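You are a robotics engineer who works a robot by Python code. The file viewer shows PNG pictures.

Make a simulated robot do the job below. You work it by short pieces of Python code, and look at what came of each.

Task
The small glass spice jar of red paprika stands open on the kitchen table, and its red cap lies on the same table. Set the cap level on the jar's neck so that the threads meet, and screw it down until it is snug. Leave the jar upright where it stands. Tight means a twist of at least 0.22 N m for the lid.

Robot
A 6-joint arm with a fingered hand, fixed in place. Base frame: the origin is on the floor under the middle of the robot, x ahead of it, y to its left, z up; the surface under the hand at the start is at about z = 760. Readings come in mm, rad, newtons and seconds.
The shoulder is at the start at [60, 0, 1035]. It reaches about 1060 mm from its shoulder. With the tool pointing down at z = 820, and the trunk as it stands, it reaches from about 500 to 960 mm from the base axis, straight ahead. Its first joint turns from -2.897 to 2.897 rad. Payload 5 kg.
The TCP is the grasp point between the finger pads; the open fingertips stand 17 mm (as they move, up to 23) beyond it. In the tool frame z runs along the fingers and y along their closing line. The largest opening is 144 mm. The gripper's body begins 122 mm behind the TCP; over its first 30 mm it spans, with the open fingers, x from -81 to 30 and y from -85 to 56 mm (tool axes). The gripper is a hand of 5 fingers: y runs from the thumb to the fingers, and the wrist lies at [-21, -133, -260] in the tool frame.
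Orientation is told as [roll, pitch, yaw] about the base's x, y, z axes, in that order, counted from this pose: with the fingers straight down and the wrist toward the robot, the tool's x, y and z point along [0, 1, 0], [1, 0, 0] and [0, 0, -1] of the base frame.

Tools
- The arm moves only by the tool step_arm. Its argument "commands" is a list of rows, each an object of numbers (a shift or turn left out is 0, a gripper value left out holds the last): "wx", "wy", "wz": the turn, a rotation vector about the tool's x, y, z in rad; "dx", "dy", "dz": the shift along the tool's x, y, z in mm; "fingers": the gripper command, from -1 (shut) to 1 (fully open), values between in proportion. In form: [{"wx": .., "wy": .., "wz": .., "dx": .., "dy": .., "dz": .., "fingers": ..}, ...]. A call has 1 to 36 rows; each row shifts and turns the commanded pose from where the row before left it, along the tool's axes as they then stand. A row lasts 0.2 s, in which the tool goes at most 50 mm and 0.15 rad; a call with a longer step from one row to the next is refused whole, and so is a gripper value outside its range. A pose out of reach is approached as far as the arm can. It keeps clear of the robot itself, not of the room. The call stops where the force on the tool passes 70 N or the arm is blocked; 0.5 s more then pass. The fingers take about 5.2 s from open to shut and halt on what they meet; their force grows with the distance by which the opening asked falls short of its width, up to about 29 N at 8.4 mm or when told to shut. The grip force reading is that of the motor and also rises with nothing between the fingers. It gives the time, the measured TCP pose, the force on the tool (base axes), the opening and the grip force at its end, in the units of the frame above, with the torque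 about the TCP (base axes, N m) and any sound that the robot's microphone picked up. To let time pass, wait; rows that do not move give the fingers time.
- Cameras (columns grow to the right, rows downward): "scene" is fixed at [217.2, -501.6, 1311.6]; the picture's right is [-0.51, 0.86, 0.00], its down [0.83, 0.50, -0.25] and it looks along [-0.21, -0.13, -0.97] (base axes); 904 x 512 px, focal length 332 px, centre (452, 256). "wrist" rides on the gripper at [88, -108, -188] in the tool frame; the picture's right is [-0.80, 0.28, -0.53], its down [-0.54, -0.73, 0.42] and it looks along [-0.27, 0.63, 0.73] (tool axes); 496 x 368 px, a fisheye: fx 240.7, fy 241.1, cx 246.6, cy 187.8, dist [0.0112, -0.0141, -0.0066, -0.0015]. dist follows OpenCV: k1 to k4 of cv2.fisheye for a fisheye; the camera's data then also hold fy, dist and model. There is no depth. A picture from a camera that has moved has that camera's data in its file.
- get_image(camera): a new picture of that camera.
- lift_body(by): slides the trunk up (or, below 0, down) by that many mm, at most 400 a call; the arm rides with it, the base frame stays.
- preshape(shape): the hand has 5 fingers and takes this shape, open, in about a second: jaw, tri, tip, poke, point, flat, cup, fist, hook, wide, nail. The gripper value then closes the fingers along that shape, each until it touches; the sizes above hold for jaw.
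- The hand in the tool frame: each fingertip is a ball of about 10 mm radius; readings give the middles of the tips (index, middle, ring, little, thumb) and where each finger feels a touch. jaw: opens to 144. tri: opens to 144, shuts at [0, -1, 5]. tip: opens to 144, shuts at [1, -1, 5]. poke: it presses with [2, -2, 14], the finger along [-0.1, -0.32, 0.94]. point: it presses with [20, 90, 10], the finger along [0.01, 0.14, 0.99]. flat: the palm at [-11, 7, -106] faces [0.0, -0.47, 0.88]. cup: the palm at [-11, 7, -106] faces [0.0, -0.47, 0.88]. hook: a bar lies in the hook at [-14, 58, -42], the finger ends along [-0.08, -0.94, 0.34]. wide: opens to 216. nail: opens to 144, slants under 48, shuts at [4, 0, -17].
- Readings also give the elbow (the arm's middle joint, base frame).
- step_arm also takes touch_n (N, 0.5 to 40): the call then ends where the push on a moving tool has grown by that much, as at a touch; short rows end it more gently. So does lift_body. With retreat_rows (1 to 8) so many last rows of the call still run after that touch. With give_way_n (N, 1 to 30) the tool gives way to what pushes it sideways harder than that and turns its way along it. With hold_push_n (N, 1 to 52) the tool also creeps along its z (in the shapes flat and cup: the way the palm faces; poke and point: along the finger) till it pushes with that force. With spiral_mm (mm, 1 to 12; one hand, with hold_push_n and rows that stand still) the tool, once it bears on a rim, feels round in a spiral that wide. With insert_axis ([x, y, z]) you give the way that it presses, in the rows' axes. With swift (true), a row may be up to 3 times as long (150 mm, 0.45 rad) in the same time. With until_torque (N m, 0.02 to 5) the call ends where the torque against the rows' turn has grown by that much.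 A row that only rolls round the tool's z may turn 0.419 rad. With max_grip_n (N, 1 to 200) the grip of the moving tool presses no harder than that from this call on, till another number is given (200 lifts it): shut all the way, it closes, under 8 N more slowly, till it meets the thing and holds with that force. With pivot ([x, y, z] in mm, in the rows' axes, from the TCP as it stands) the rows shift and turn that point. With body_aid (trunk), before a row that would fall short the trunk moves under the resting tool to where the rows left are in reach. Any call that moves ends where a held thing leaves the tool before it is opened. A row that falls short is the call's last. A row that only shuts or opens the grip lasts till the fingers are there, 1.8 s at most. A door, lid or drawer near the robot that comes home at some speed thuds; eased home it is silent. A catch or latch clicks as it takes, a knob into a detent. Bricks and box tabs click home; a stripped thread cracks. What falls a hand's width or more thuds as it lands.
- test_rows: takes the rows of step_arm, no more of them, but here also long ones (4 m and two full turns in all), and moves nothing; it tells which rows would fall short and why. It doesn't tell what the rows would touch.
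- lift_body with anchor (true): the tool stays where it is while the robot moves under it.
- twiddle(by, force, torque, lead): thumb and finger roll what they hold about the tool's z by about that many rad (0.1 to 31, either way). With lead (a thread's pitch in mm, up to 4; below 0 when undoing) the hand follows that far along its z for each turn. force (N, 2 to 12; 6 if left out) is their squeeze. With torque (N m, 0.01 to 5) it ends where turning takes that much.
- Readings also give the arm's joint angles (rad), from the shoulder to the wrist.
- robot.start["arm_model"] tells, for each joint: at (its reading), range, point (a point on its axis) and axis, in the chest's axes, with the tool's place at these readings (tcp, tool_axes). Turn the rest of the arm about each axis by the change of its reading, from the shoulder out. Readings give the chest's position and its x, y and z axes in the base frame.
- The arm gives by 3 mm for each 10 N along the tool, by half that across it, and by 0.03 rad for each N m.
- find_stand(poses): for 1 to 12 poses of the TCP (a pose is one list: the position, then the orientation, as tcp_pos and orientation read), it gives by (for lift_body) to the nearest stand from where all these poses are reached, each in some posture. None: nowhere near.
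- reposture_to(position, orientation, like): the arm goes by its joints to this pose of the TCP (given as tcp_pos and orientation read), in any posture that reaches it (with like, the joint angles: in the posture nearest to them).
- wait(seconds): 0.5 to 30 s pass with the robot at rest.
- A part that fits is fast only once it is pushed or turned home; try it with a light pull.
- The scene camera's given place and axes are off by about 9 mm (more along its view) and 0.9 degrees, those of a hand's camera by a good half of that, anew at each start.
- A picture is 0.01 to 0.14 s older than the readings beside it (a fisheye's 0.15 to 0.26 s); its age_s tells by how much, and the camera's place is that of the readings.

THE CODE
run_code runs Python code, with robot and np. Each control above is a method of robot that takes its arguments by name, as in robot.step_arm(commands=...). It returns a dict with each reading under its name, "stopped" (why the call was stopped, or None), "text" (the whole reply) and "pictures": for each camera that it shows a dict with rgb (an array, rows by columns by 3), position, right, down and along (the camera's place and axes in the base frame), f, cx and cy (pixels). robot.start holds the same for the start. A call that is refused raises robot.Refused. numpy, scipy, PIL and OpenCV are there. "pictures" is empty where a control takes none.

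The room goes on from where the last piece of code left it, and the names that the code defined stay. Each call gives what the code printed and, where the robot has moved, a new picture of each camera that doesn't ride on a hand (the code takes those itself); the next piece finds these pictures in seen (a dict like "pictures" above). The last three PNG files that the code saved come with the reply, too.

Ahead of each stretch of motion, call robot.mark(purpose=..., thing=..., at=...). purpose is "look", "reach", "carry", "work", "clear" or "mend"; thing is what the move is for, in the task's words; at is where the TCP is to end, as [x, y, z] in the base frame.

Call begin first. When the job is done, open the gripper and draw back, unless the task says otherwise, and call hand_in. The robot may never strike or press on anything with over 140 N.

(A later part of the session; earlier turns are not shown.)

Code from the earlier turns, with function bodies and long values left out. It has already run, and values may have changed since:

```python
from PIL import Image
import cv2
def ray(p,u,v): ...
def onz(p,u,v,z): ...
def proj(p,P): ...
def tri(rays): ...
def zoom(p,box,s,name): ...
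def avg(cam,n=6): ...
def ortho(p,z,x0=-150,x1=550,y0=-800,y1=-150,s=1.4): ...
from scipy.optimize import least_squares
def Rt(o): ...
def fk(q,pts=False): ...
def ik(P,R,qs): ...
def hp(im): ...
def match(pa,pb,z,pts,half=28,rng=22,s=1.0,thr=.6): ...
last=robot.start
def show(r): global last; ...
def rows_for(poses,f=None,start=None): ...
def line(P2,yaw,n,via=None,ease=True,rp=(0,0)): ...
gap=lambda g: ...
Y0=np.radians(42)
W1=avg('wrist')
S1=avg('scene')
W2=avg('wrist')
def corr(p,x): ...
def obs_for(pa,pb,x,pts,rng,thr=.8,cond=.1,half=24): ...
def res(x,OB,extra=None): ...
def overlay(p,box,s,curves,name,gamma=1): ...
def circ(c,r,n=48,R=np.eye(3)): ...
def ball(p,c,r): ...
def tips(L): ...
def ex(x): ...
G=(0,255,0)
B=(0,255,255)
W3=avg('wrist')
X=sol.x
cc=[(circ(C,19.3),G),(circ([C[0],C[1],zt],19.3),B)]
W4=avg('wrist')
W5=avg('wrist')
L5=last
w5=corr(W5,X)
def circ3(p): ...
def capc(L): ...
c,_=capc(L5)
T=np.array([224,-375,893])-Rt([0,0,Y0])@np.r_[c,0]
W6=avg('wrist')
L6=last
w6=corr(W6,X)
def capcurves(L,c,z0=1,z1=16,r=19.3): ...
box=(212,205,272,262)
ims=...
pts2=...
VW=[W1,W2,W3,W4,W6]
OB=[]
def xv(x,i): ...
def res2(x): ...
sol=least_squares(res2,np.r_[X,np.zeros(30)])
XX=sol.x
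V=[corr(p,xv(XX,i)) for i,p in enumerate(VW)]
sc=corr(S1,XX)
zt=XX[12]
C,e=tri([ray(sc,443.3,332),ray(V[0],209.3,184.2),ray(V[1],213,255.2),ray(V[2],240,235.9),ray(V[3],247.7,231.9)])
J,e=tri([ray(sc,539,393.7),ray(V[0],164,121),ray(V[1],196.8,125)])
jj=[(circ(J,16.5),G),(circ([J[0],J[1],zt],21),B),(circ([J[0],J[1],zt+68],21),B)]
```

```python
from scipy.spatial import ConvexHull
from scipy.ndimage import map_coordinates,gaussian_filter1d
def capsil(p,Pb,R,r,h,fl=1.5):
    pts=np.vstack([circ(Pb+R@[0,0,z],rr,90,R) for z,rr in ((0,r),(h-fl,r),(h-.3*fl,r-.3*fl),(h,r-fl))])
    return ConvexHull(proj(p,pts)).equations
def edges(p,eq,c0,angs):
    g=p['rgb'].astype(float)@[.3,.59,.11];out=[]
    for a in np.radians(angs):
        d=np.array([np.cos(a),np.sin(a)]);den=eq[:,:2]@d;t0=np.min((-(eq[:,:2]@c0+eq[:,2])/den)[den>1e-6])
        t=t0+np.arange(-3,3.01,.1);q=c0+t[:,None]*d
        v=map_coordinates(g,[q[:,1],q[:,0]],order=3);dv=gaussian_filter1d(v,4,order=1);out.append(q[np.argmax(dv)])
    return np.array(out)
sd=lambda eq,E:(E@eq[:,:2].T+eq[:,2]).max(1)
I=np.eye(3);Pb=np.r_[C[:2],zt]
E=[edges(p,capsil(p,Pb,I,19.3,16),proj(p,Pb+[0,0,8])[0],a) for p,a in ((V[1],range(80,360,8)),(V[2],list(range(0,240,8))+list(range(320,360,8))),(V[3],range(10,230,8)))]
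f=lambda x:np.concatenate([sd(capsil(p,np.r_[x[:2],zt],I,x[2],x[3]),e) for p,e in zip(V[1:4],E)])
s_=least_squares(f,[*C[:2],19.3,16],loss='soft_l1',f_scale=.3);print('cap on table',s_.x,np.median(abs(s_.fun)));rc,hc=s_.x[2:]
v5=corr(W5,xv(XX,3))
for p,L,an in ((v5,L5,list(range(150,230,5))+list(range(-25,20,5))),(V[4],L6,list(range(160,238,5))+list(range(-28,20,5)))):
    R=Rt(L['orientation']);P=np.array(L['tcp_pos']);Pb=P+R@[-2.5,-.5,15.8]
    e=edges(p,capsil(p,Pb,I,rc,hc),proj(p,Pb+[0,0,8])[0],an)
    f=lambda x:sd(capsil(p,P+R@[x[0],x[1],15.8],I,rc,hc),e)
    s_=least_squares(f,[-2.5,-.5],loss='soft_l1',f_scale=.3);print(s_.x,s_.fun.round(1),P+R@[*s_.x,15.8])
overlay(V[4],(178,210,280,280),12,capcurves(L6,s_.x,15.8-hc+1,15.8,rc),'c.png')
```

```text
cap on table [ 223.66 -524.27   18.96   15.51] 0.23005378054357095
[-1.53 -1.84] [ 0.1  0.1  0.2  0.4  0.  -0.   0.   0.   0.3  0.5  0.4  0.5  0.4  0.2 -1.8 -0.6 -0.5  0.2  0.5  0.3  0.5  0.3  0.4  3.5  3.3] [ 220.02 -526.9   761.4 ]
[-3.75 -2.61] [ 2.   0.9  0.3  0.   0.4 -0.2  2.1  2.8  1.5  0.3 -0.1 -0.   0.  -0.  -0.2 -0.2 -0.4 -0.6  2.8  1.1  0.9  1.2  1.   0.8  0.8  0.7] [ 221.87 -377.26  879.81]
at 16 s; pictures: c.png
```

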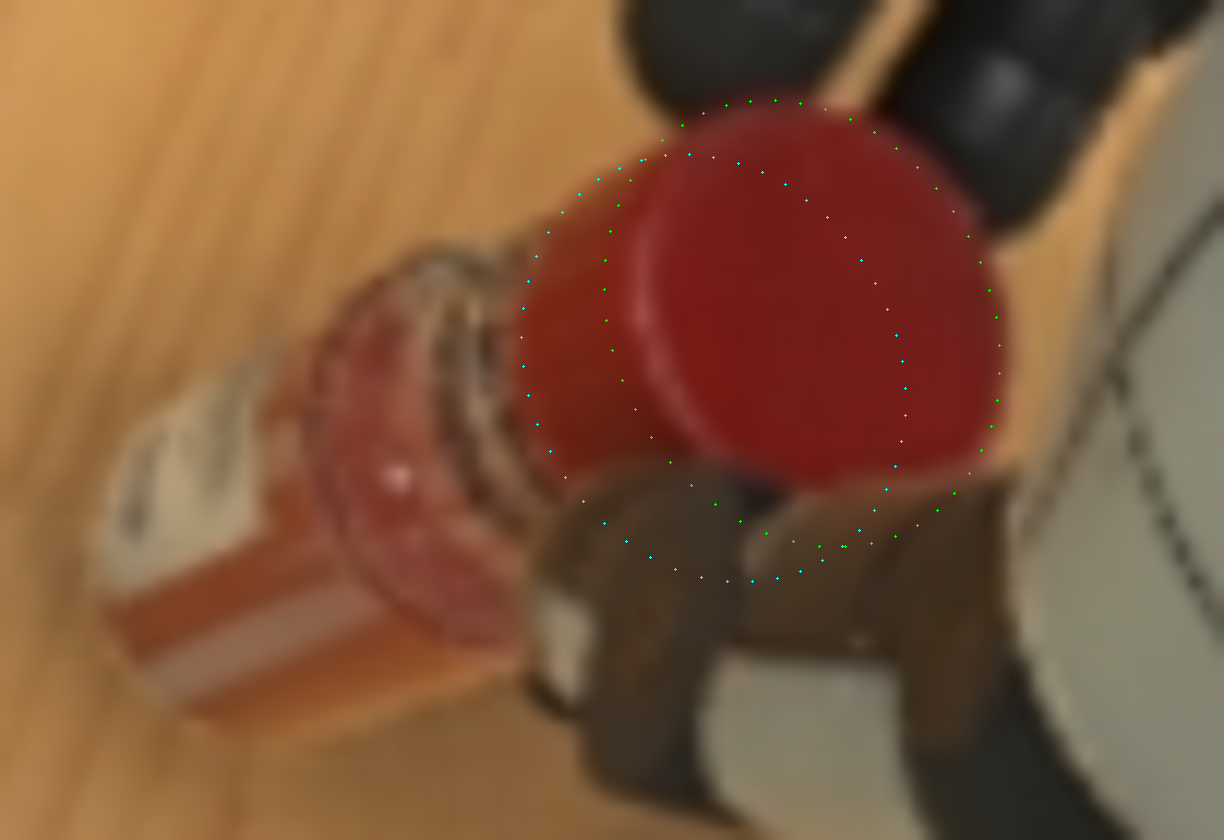

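```python
P=np.array(last['tcp_pos']);T=P+[3.7,.9,-16]
show(robot.step_arm(commands=rows_for(line(T,Y0,4,via=P+[3.7,.9,-7]))))
W7=avg('wrist');L7=last
def localize(p):
    o,m=obs_for(S1,p,XX[:13],pts2,5,thr=.85);P=np.array([onz(sc,u,v,zt) for u,v in o[2]])
    def cam(d): y=XX[:13].copy();y[6:12]+=d;return corr(p,y)
    def f(d):
        e=(proj(cam(d),P)-o[3])/.5; n=np.linalg.norm(e,axis=1,keepdims=True)+1e-9
        return np.r_[d/[.7,.7,.7,2.5,2.5,2.5],(e/n*np.sqrt(np.log1p(n*n))).ravel()]
    d=least_squares(f,np.zeros(6)).x;print('loc',len(m),d);return cam(d)
v7=localize(W7)
print(np.array(L7['tcp_pos'])+Rt(L7['orientation'])@[-2.5,-2.1,15.8],capc(L7))
overlay(v7,(178,205,280,280),12,jj+[(circ([J[0],J[1],L7['tcp_pos'][2]-15.8],rc),(255,255,0)),(circ([J[0],J[1],L7['tcp_pos'][2]-1],rc),(255,255,0))],'c.png')
```

```text
t: 17.0
tcp_pos: [227.8, -371.7, 879.4]
orientation: [0.001, -0.001, 0.733]
force: [-0.9, 0.3, -0.3]
torque: [-0.01, -0.02, -0.02]
finger_gap: 27.9
grasp_force: 14.0
shape: tri
fingertips: [[11.7, 21.7, 5.3], [-12.2, 24.7, 4.4], [-35.1, -6.2, -92.8], [-51.4, -8.7, -100.4], [0.7, -27.9, 3.7]]
touch: [[8.7, 16.2, 5.3], [-10.7, 16.7, 5.2], -, -, [-1.4, -20.7, 4.7]]
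joint angles: [1.4, 0.286, 0.0, 1.955, 0.086, 1.58, -2.854]
elbow: [86.2, -134.0, 1366.0]
joints allow a turn about the tool's z of: [1.571, -0.175]
trunk travel left (down, up): [-444.0, 146.0]
chest position: [-0.4, -1.1, 1035.1]
chest axes: [[1.0, 0.0, 0.0001], [0.0, 1.0, 0.0009], [-0.0001, -0.0009, 1.0]]
loc 59 [ 0.99  0.1   0.43  1.73  4.4  -1.14]
[ 227.91 -374.94  863.6 ] (array([-3.29, -1.  ]), np.float64(27.197847952978496))
at 17 s; pictures: scene, c.png
```

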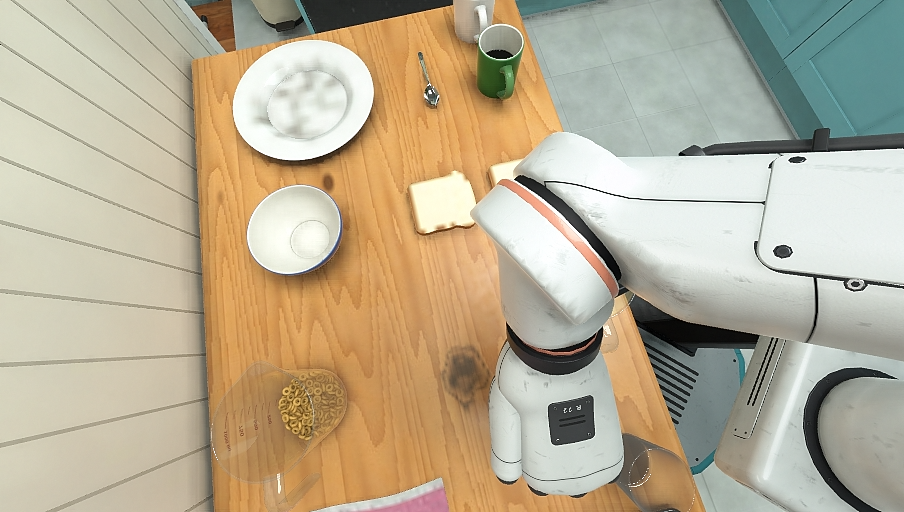

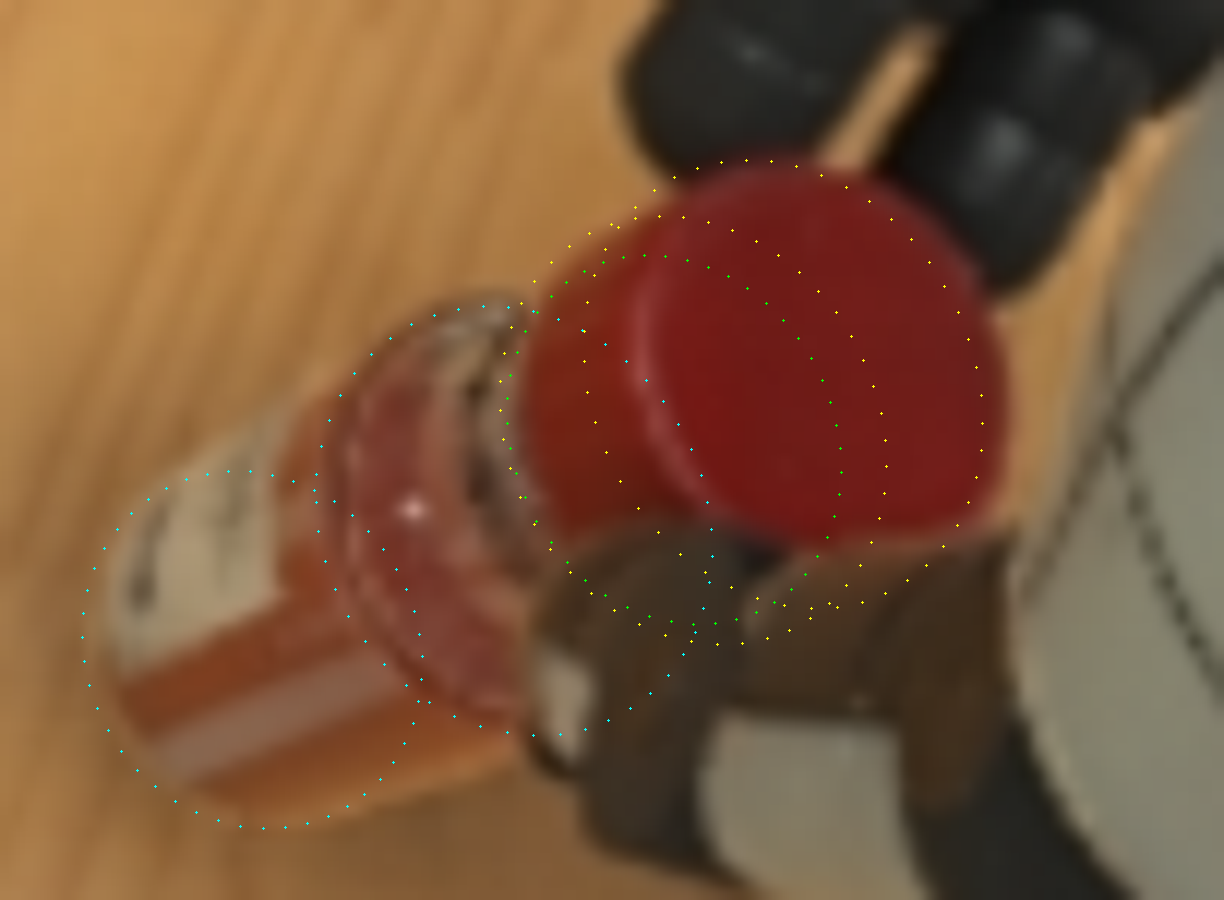

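```python
R=Rt(last['orientation']);d=R.T@np.array([-1.2,0,0])
rows=[dict(dx=d[0],dy=d[1],dz=1.)]+[dict(dz=1.)]*17
show(robot.step_arm(commands=rows,touch_n=2.5))
def look(name='c.png'):
    p=avg('wrist');v=localize(p);L=last
    print('cap bottom',np.array(L['tcp_pos'])+Rt(L['orientation'])@[-2.5,-2.1,15.8],capc(L))
    overlay(v,(178,195,280,285),11,jj[1:]+[(circ([J[0],J[1],L['tcp_pos'][2]-15.8],rc),(255,255,0)),(circ([J[0],J[1],L['tcp_pos'][2]-1],rc),(255,255,0))],name,.85)
    return v,L
v8,L8=look()
```

```text
t: 20.8
tcp_pos: [225.9, -374.0, 865.6]
orientation: [-0.001, -0.001, 0.733]
force: [-0.8, -0.6, 0.9]
torque: [0.04, 0.06, -0.01]
finger_gap: 28.4
grasp_force: 13.9
shape: tri
fingertips: [[11.7, 21.7, 5.3], [-12.2, 24.5, 4.9], [-35.1, -6.2, -92.8], [-51.4, -8.7, -100.4], [0.7, -27.9, 3.7]]
touch: [[8.2, 14.8, 4.7], [-10.1, 17.8, 4.7], -, -, [-0.8, -19.5, 4.2]]
joint angles: [1.401, 0.307, 0.0, 1.962, 0.101, 1.546, -2.859]
elbow: [84.3, -141.0, 1361.0]
joints allow a turn about the tool's z of: [1.571, -0.175]
trunk travel left (down, up): [-444.0, 146.0]
chest position: [-0.4, -1.1, 1035.1]
chest axes: [[1.0, 0.0, 0.0001], [0.0, 1.0, 0.0009], [-0.0001, -0.0009, 1.0]]
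stopped in row 16: the force on the tool changed by as much as was asked; the commanded pose now lies on the row's line, as far along as the tool got
loc 63 [ 0.04  0.8  -0.15 -1.61  1.32 -3.56]
cap bottom [ 226.03 -377.26  849.8 ] (array([-3.08, -1.04]), np.float64(27.12217911754335))
at 21 s; pictures: scene, c.png
```

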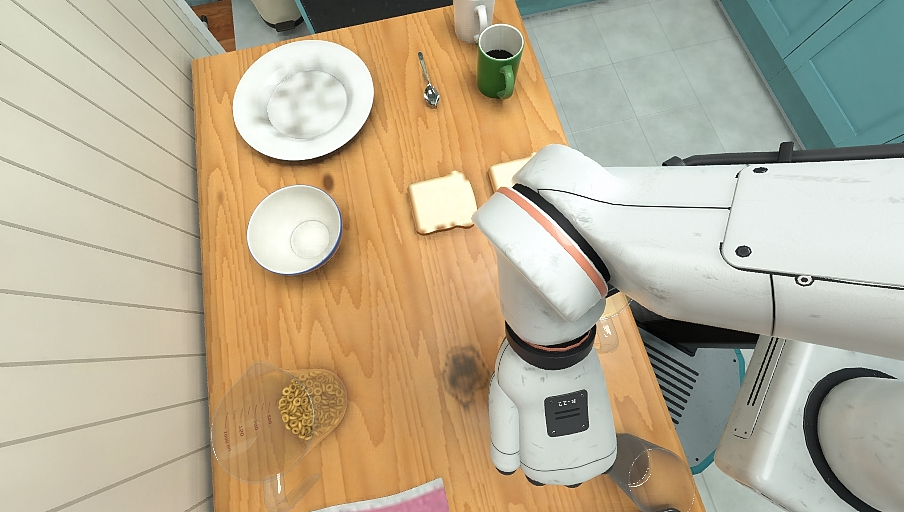

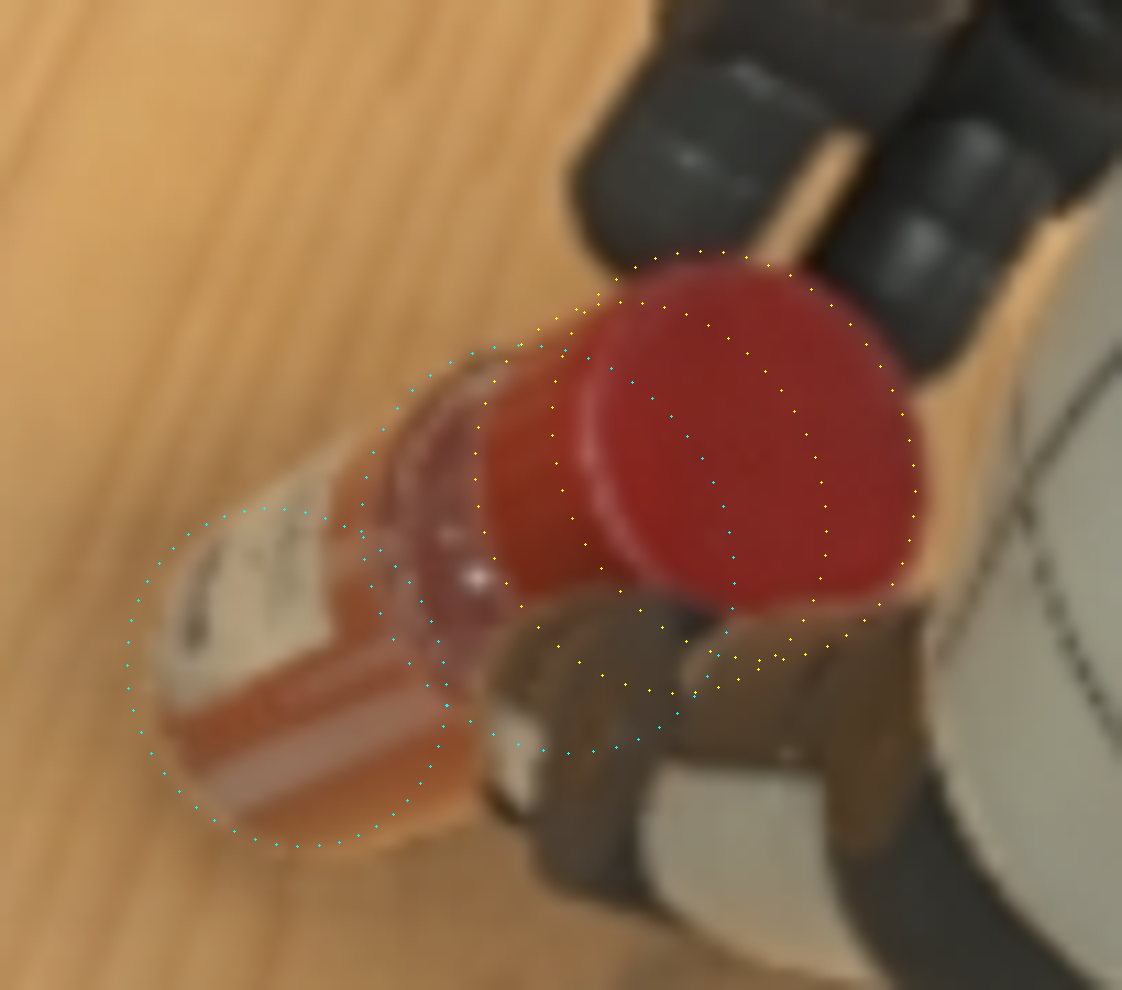

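```python
print(robot.test_rows(commands=[dict(wz=.1)]*24)['text'])
robot.mark(purpose='work',thing='red cap',at=[228,-374,865])
rows=[dict(),dict(wz=.04),dict(wz=.08)]+[dict(wz=.115)]*12+[dict(wz=.06)]
rows[0]=dict(wz=0.)
show(robot.step_arm(commands=rows,pivot=[-2.8,-1.3,0],hold_push_n=7,until_torque=.15))
v9,L9=look()
```

```text
would fall short: row 18, 20 (row 18: joint 3 at its end (1 is at the shoulder); short by 2.0 mm and 0.052 rad; another posture of the arm reaches the last pose; with body_aid the robot looks for a place from which the rows are in reach)
fingertips at the last pose, as now bent (base frame): [[235.0, -395.0, 859.0], [211.0, -395.0, 860.0], [190.0, -363.0, 958.0], [175.0, -359.0, 966.0], [229.0, -344.0, 861.0]]
t: 24.3
tcp_pos: [229.9, -373.4, 863.8]
orientation: [0.003, 0.001, -0.823]
force: [0.3, -1.0, 5.8]
torque: [-0.08, -0.06, 0.04]
finger_gap: 29.0
grasp_force: 14.4
shape: tri
fingertips: [[12.3, 21.4, 6.0], [-12.7, 23.9, 4.5], [-35.1, -6.2, -92.8], [-51.4, -8.7, -100.4], [0.0, -28.0, 4.0]]
touch: [[6.9, 14.8, 4.7], [-11.0, 16.9, 4.9], -, -, [-1.1, -20.5, 3.0]]
joint angles: [1.358, -0.155, 0.0, 2.524, 0.913, 0.429, -1.541]
elbow: [55.0, 16.2, 1389.8]
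joints allow a turn about the tool's z of: [0.175, -1.745]
trunk travel left (down, up): [-444.0, 146.0]
chest position: [-0.4, -0.8, 1035.8]
chest axes: [[1.0, 0.0, 0.0003], [0.0, 1.0, 0.0001], [-0.0003, -0.0001, 1.0]]
loc 14 [-0.42  0.23 -0.2  -0.35 -2.07 -1.13]
cap bottom [ 226.66 -373.52  847.99] (array([-2.58, -1.13]), np.float64(26.996433244797483))
at 24 s; pictures: scene, c.png
```

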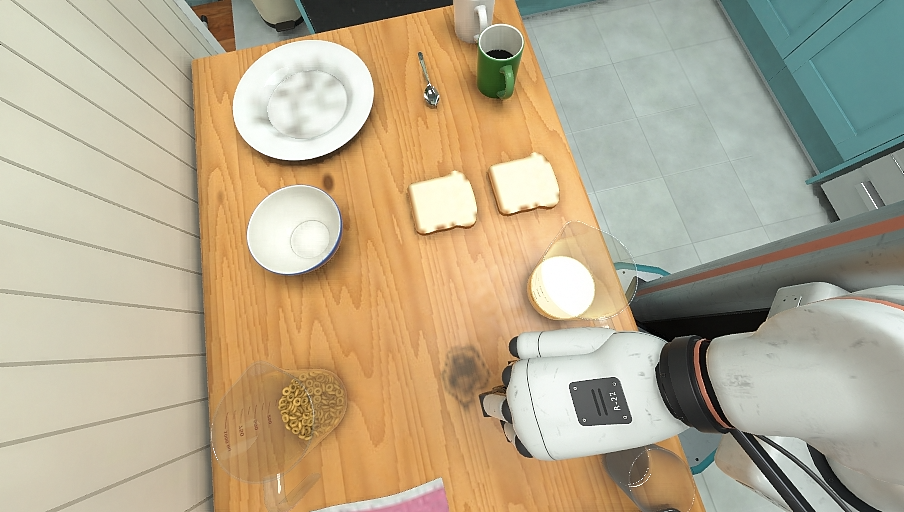

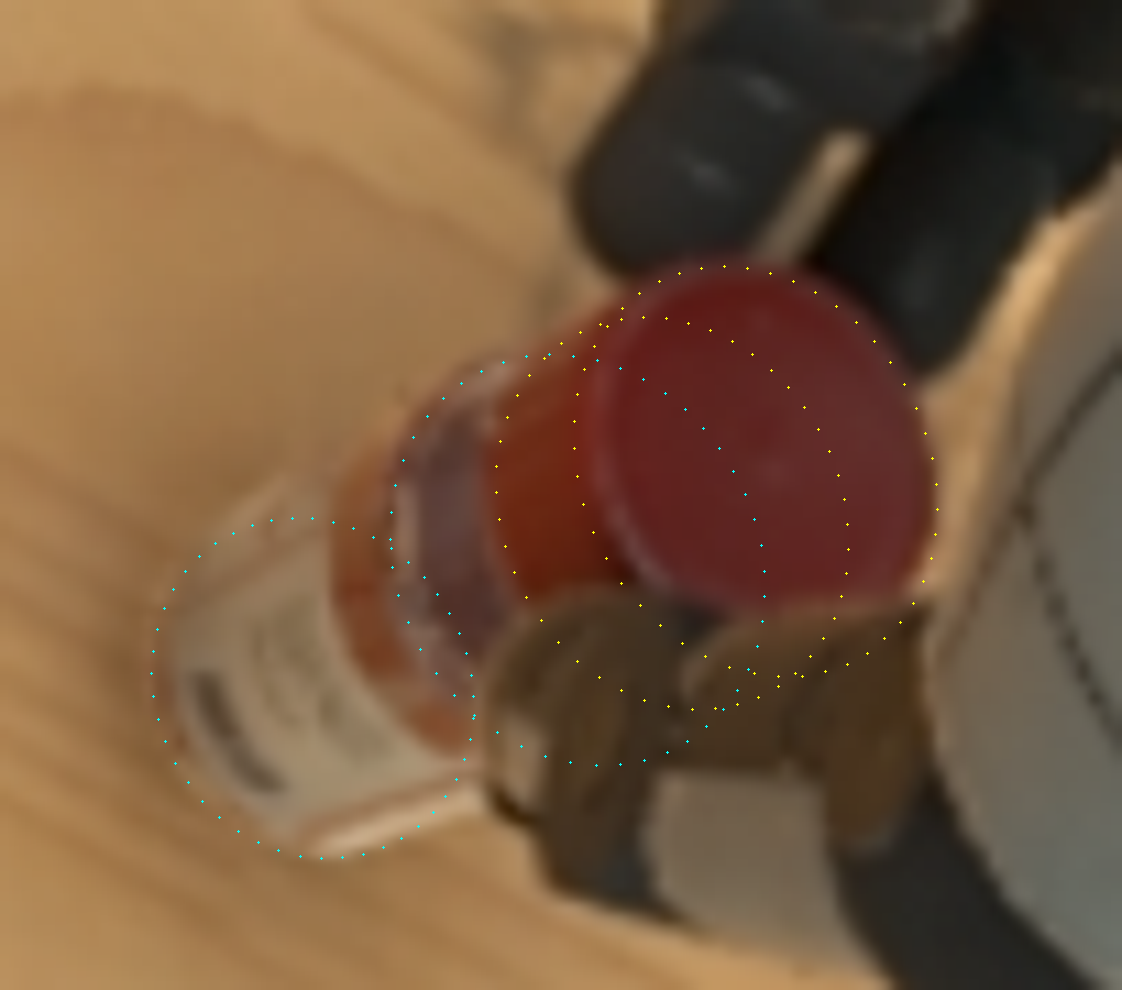

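```python
def unwrap(v,c=None,r=21):
    c=J[:2] if c is None else c
    th,z=np.meshgrid(np.radians(np.arange(0,360,1/3)),zt+np.arange(105,0,-.5))
    P=np.stack([c[0]+r*np.cos(th),c[1]+r*np.sin(th),z],-1)
    uv=proj(v,P.reshape(-1,3)).reshape(*th.shape,2).astype(np.float32)
    im=cv2.remap(v['rgb'],uv[...,0],uv[...,1],cv2.INTER_CUBIC)
    d=v['position']-P;im[(d[...,0]*np.cos(th)+d[...,1]*np.sin(th))<0]=0
    im[::6,::90]=(0,255,0)
    for a in range(0,360,30): cv2.putText(im,str(a),(a*3+2,12),0,.4,(255,255,255))
    return im
Image.fromarray(np.vstack([unwrap(v) for v in (V[0],V[4],v7,v8,v9)])).save('u.png')
```

```text
at 24 s; pictures: u.png
```

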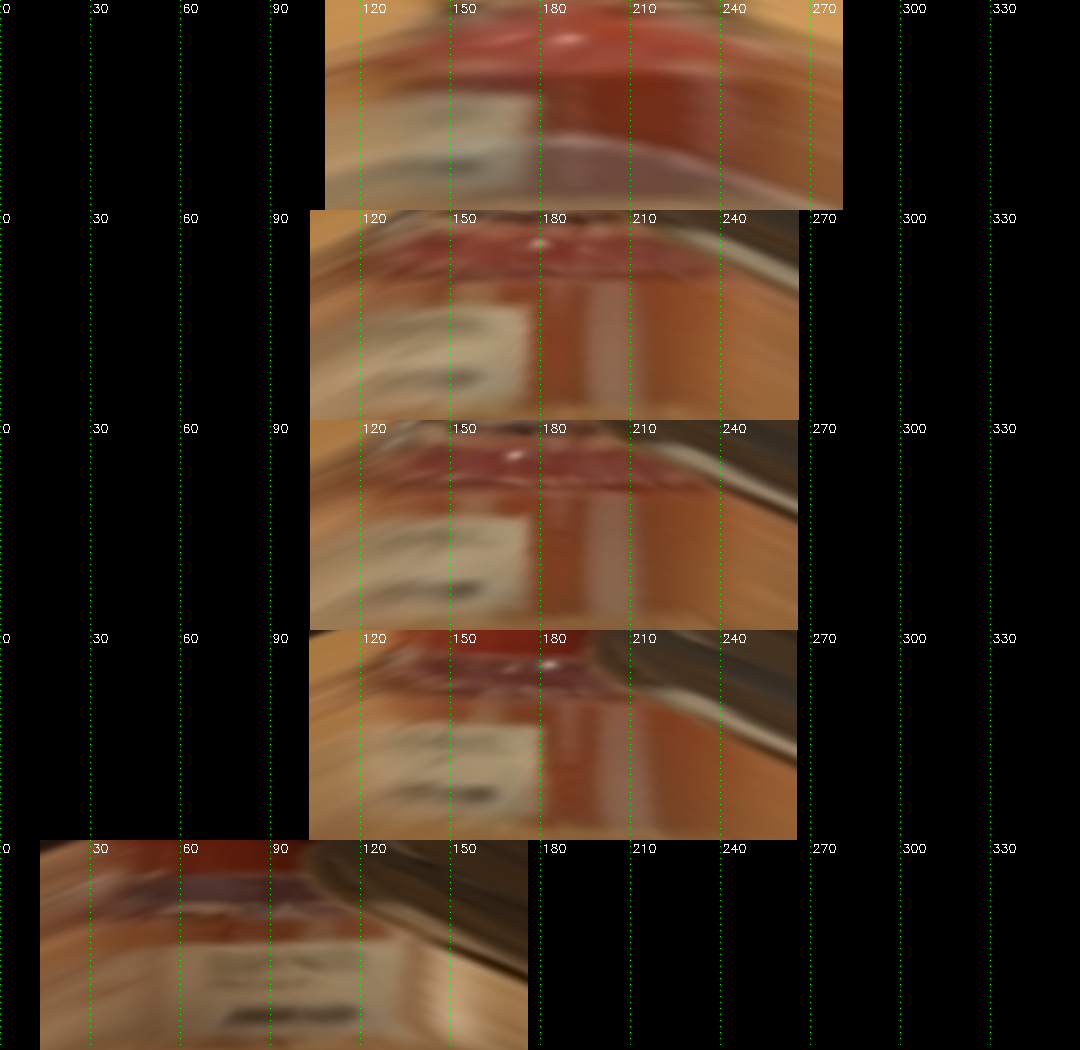

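```python
def wrench(n=4):
    global last
    F=[];Tq=[]
    for i in range(n):
        r=robot.wait(seconds=.5);F.append(r.get('mean force',r['force']));Tq.append(r['torque'])
    last=r;print('F',np.mean(F,0),'T',np.mean(Tq,0).round(3).tolist(),[t[2] for t in Tq],r['tcp_pos'],r['orientation'])
wrench(5)
```

```text
F [ 0.17 -0.14  5.59] T [-0.042, -0.016, 0.042] [0.04, 0.06, 0.03, 0.04, 0.04] [230.0, -373.4, 863.8] [0.002, 0.001, -0.819]
at 27 s; pictures: scene
```

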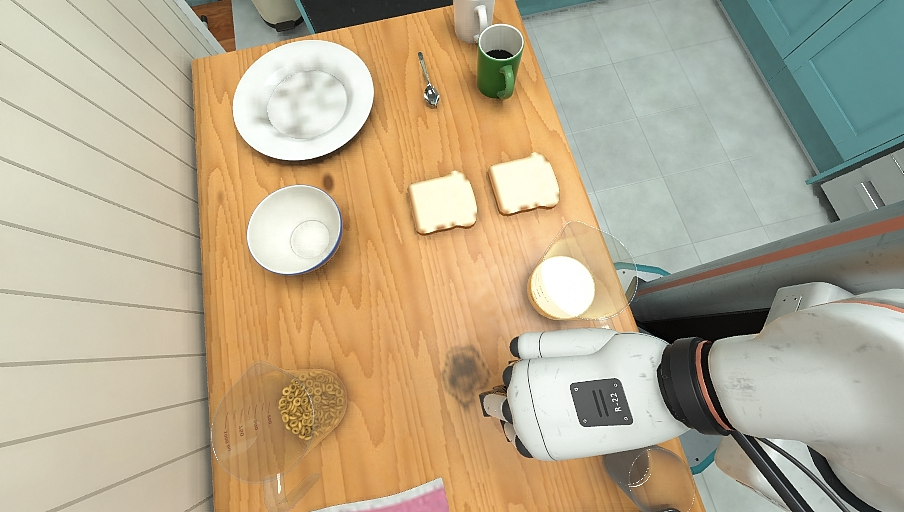

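```python
PV=[-2.7,-1.3,0]
robot.mark(purpose='work',thing='red cap',at=[226,-372,865])
rows=[dict(dz=-1.2),dict(fingers=gap(52)),dict(wz=-.07)]+[dict(wz=-.145)]*10+[dict(wz=-.09)]
show(robot.step_arm(commands=rows,pivot=PV))
v10,L10=look()
Image.fromarray(np.vstack([unwrap(v) for v in (v7,v8,v9,v10)])).save('u.png')
```

```text
t: 31.1
tcp_pos: [226.3, -371.8, 862.5]
orientation: [0.003, -0.001, 0.789]
force: [0.0, 0.3, -0.3]
torque: [0.01, -0.02, 0.01]
finger_gap: 51.9
grasp_force: 0.0
shape: tri
fingertips: [[12.2, 36.1, 6.0], [-12.3, 36.3, 5.5], [-34.2, -9.4, -79.3], [-51.6, -11.7, -87.8], [-0.3, -37.3, 3.9]]
joint angles: [1.391, 0.33, 0.0, 1.941, 0.07, 1.573, -2.899]
elbow: [86.0, -149.1, 1356.3]
joints allow a turn about the tool's z of: [1.745, -0.175]
trunk travel left (down, up): [-444.0, 146.0]
chest position: [-0.3, -1.0, 1034.1]
chest axes: [[1.0, 0.0, 0.0001], [0.0, 1.0, 0.001], [-0.0001, -0.001, 1.0]]
loc 38 [ 1.04  0.59  0.55 -2.83  6.32  3.39]
cap bottom [ 226.57 -375.01  846.69] (array([-0.34,  0.47]), np.float64(37.77149121239493))
at 31 s; pictures: scene, c.png, u.png
```

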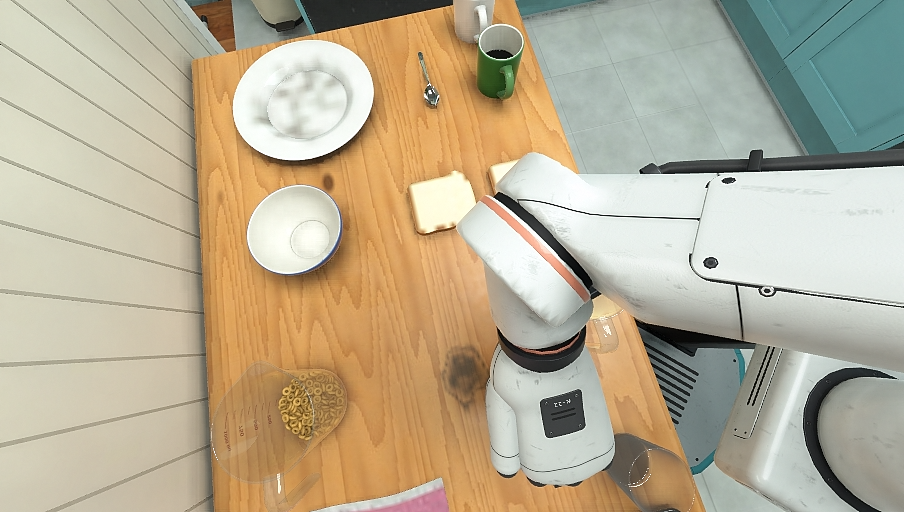

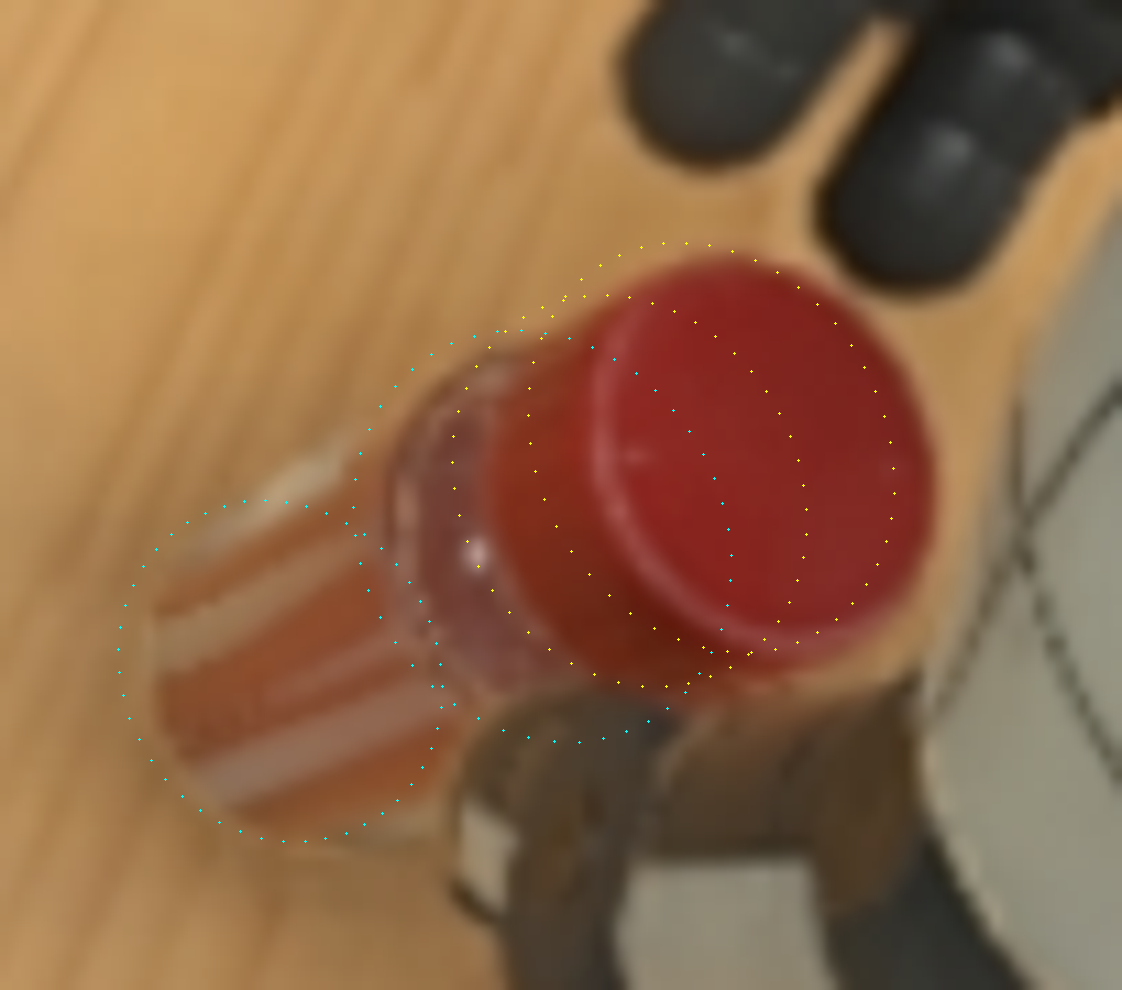

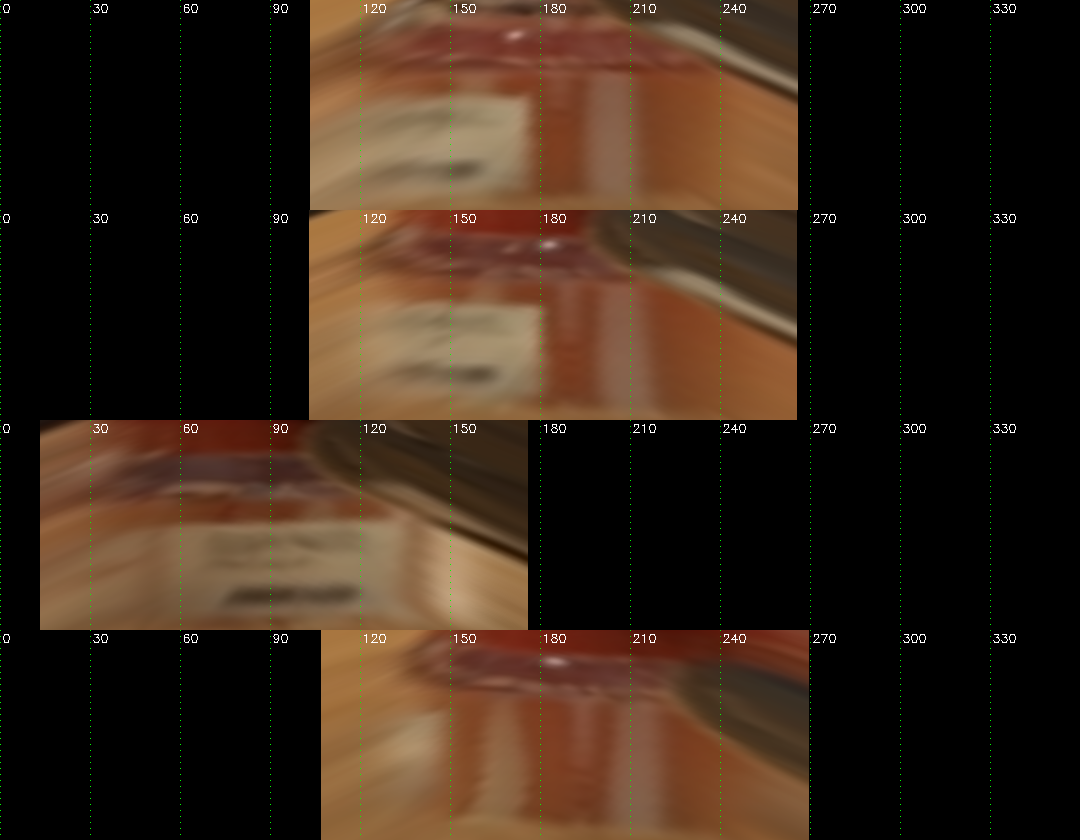

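```python
show(robot.step_arm(commands=[dict(fingers=-1),{'dz':0},{'dz':0},{'dz':0}],max_grip_n=200))
assert last['finger_gap']>22
if last['grasp_force']>18:
    rows=[dict(wz=0.)]*3+[dict(wz=.04),dict(wz=.08)]+[dict(wz=.1)]*7+[dict(wz=.06)]
    show(robot.step_arm(commands=rows,pivot=PV,hold_push_n=20,until_torque=.25))
v11,L11=look()
cap_xy=lambda L:(np.array(L['tcp_pos'])+Rt(L['orientation'])@[-2.5,-2.1,15.8])[:2]
Image.fromarray(np.vstack([unwrap(v,cap_xy(L)) for v,L in ((v8,L8),(v9,L9),(v10,L10),(v11,L11))])).save('u.png')
```

```text
t: 33.5
tcp_pos: [226.5, -371.7, 862.3]
orientation: [0.006, -0.002, 0.787]
force: [0.9, -0.1, 0.3]
mean force: [-0.06, -0.05, 0.15]
torque: [-0.03, -0.01, 0.01]
finger_gap: 31.4
grasp_force: 20.1
shape: tri
fingertips: [[12.7, 21.9, 5.5], [-12.4, 25.6, 5.6], [-34.7, -8.8, -90.2], [-52.4, -9.5, -97.9], [0.3, -26.9, 4.3]]
touch: [[8.9, 16.6, 4.9], [-8.4, 18.1, 5.5], -, -, [0.3, -18.3, 4.4]]
joint angles: [1.391, 0.33, 0.0, 1.941, 0.07, 1.571, -2.896]
elbow: [86.0, -149.1, 1356.3]
joints allow a turn about the tool's z of: [1.745, -0.175]
trunk travel left (down, up): [-444.0, 146.0]
chest position: [-0.3, -1.0, 1034.1]
chest axes: [[1.0, 0.0, 0.0001], [0.0, 1.0, 0.0009], [-0.0001, -0.0009, 1.0]]
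t: 36.5
tcp_pos: [229.4, -374.1, 859.4]
orientation: [-0.001, 0.0, -0.098]
force: [-0.8, 1.4, 18.4]
torque: [0.08, -0.08, 0.02]
finger_gap: 30.1
grasp_force: 29.0
shape: tri
fingertips: [[12.5, 21.1, 5.4], [-13.0, 24.1, 4.6], [-36.2, -5.9, -92.5], [-53.4, -6.7, -100.5], [0.3, -26.9, 4.3]]
touch: [[10.6, 14.9, 5.2], [-9.1, 17.9, 4.3], -, -, [-0.1, -18.8, 3.1]]
joint angles: [1.478, 0.079, 0.0, 2.285, 0.62, 1.009, -2.279]
elbow: [64.8, -67.7, 1386.6]
joints allow a turn about the tool's z of: [0.698, -1.047]
trunk travel left (down, up): [-444.0, 146.0]
chest position: [-0.5, 1.4, 1035.9]
chest axes: [[1.0, 0.0, 0.0006], [0.0, 1.0, -0.0001], [-0.0006, 0.0001, 1.0]]
loc 12 [-0.74  0.33 -0.07 -0.71 -3.61 -1.11]
cap bottom [ 227.06 -376.4   843.6 ] (array([-2.97, -0.52]), np.float64(26.58336185111731))
at 37 s; pictures: scene, c.png, u.png
```

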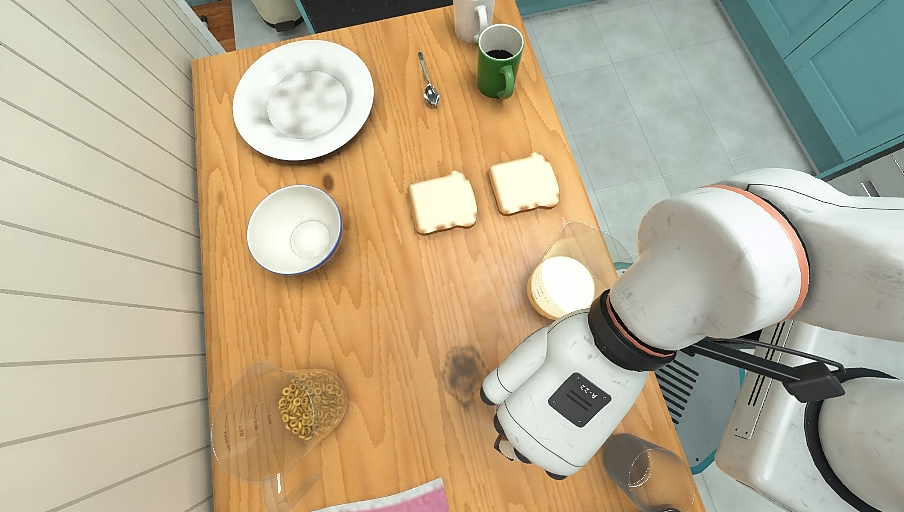

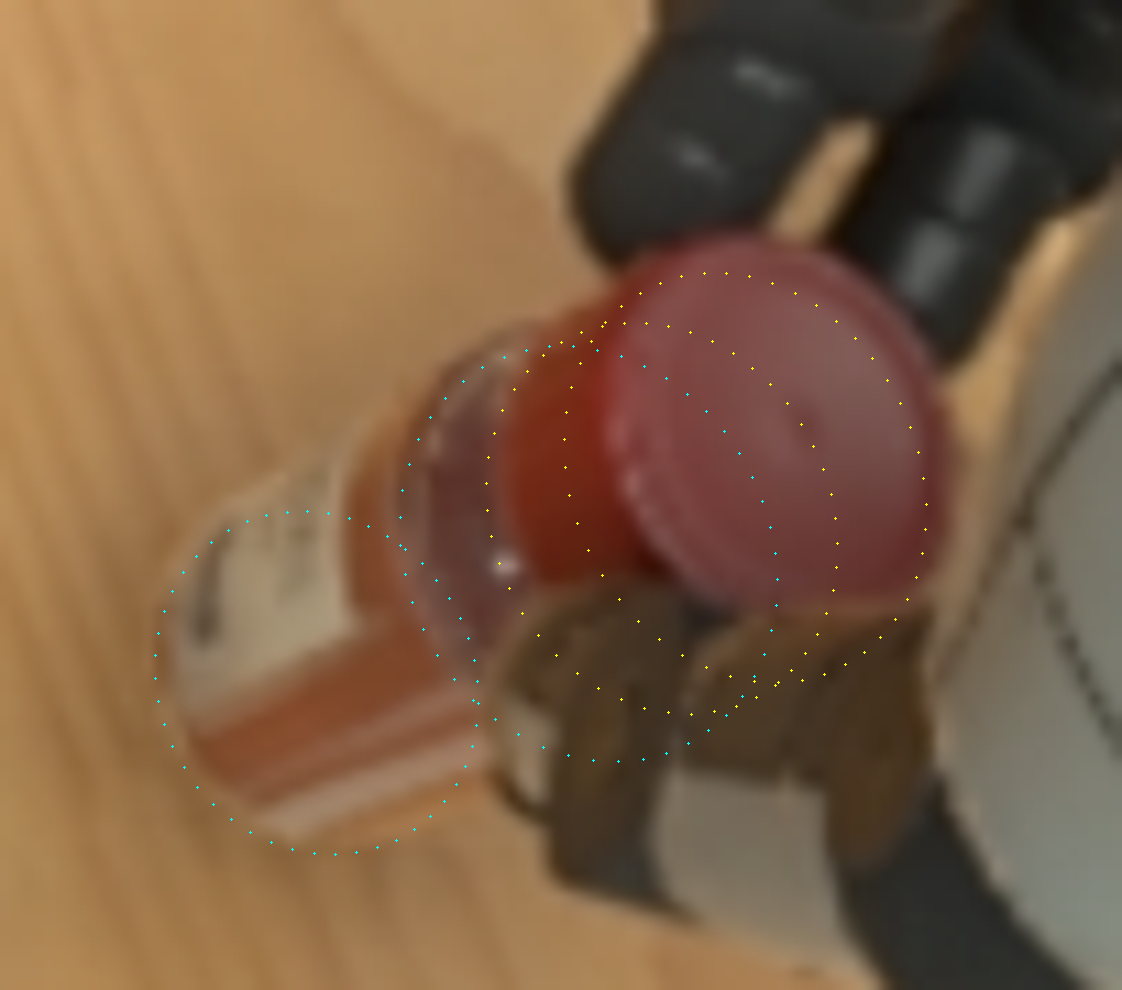

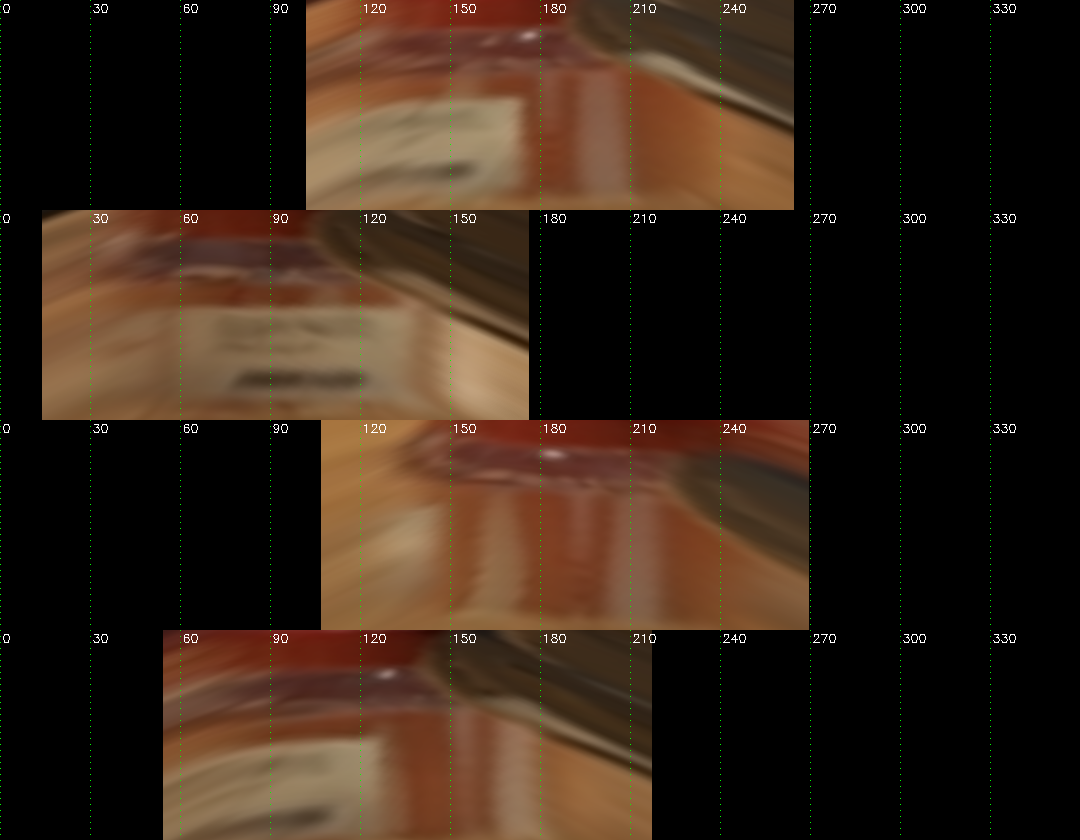

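```python
rows=[dict(wz=.06)]+[dict(wz=.11)]*6+[dict(wz=.05)]
show(robot.step_arm(commands=rows,pivot=PV,hold_push_n=14,until_torque=.12))
v12,L12=look()
JC=np.array([227.8,-376.])
Image.fromarray(np.vstack([unwrap(v,JC) for v in (v9,v10,v11,v12)])).save('u.png')
```

```text
t: 38.7
tcp_pos: [231.1, -374.7, 859.8]
orientation: [0.004, -0.001, -0.866]
force: [0.7, 1.1, 13.9]
torque: [-0.06, -0.08, 0.01]
finger_gap: 29.7
grasp_force: 29.4
shape: tri
fingertips: [[12.5, 21.1, 5.4], [-13.0, 24.1, 4.6], [-36.2, -5.9, -92.5], [-53.4, -6.7, -100.5], [0.3, -26.9, 4.3]]
touch: [[10.9, 14.9, 4.7], [-8.8, 18.0, 3.8], -, -, [-0.6, -18.8, 4.1]]
joint angles: [1.339, -0.15, 0.0, 2.534, 0.949, 0.377, -1.503]
elbow: [58.4, 14.3, 1388.6]
joints allow a turn about the tool's z of: [0.0, -1.745]
trunk travel left (down, up): [-444.0, 146.0]
chest position: [-0.3, 1.4, 1035.9]
chest axes: [[1.0, 0.0, 0.0004], [0.0, 1.0, -0.0001], [-0.0004, 0.0001, 1.0]]
loc 43 [ 1.12  0.13  0.88  1.28  3.89 -4.31]
cap bottom [ 227.89 -374.69  843.99] (array([-2.97, -0.52]), np.float64(26.58336185111731))
at 39 s; pictures: scene, c.png, u.png
```

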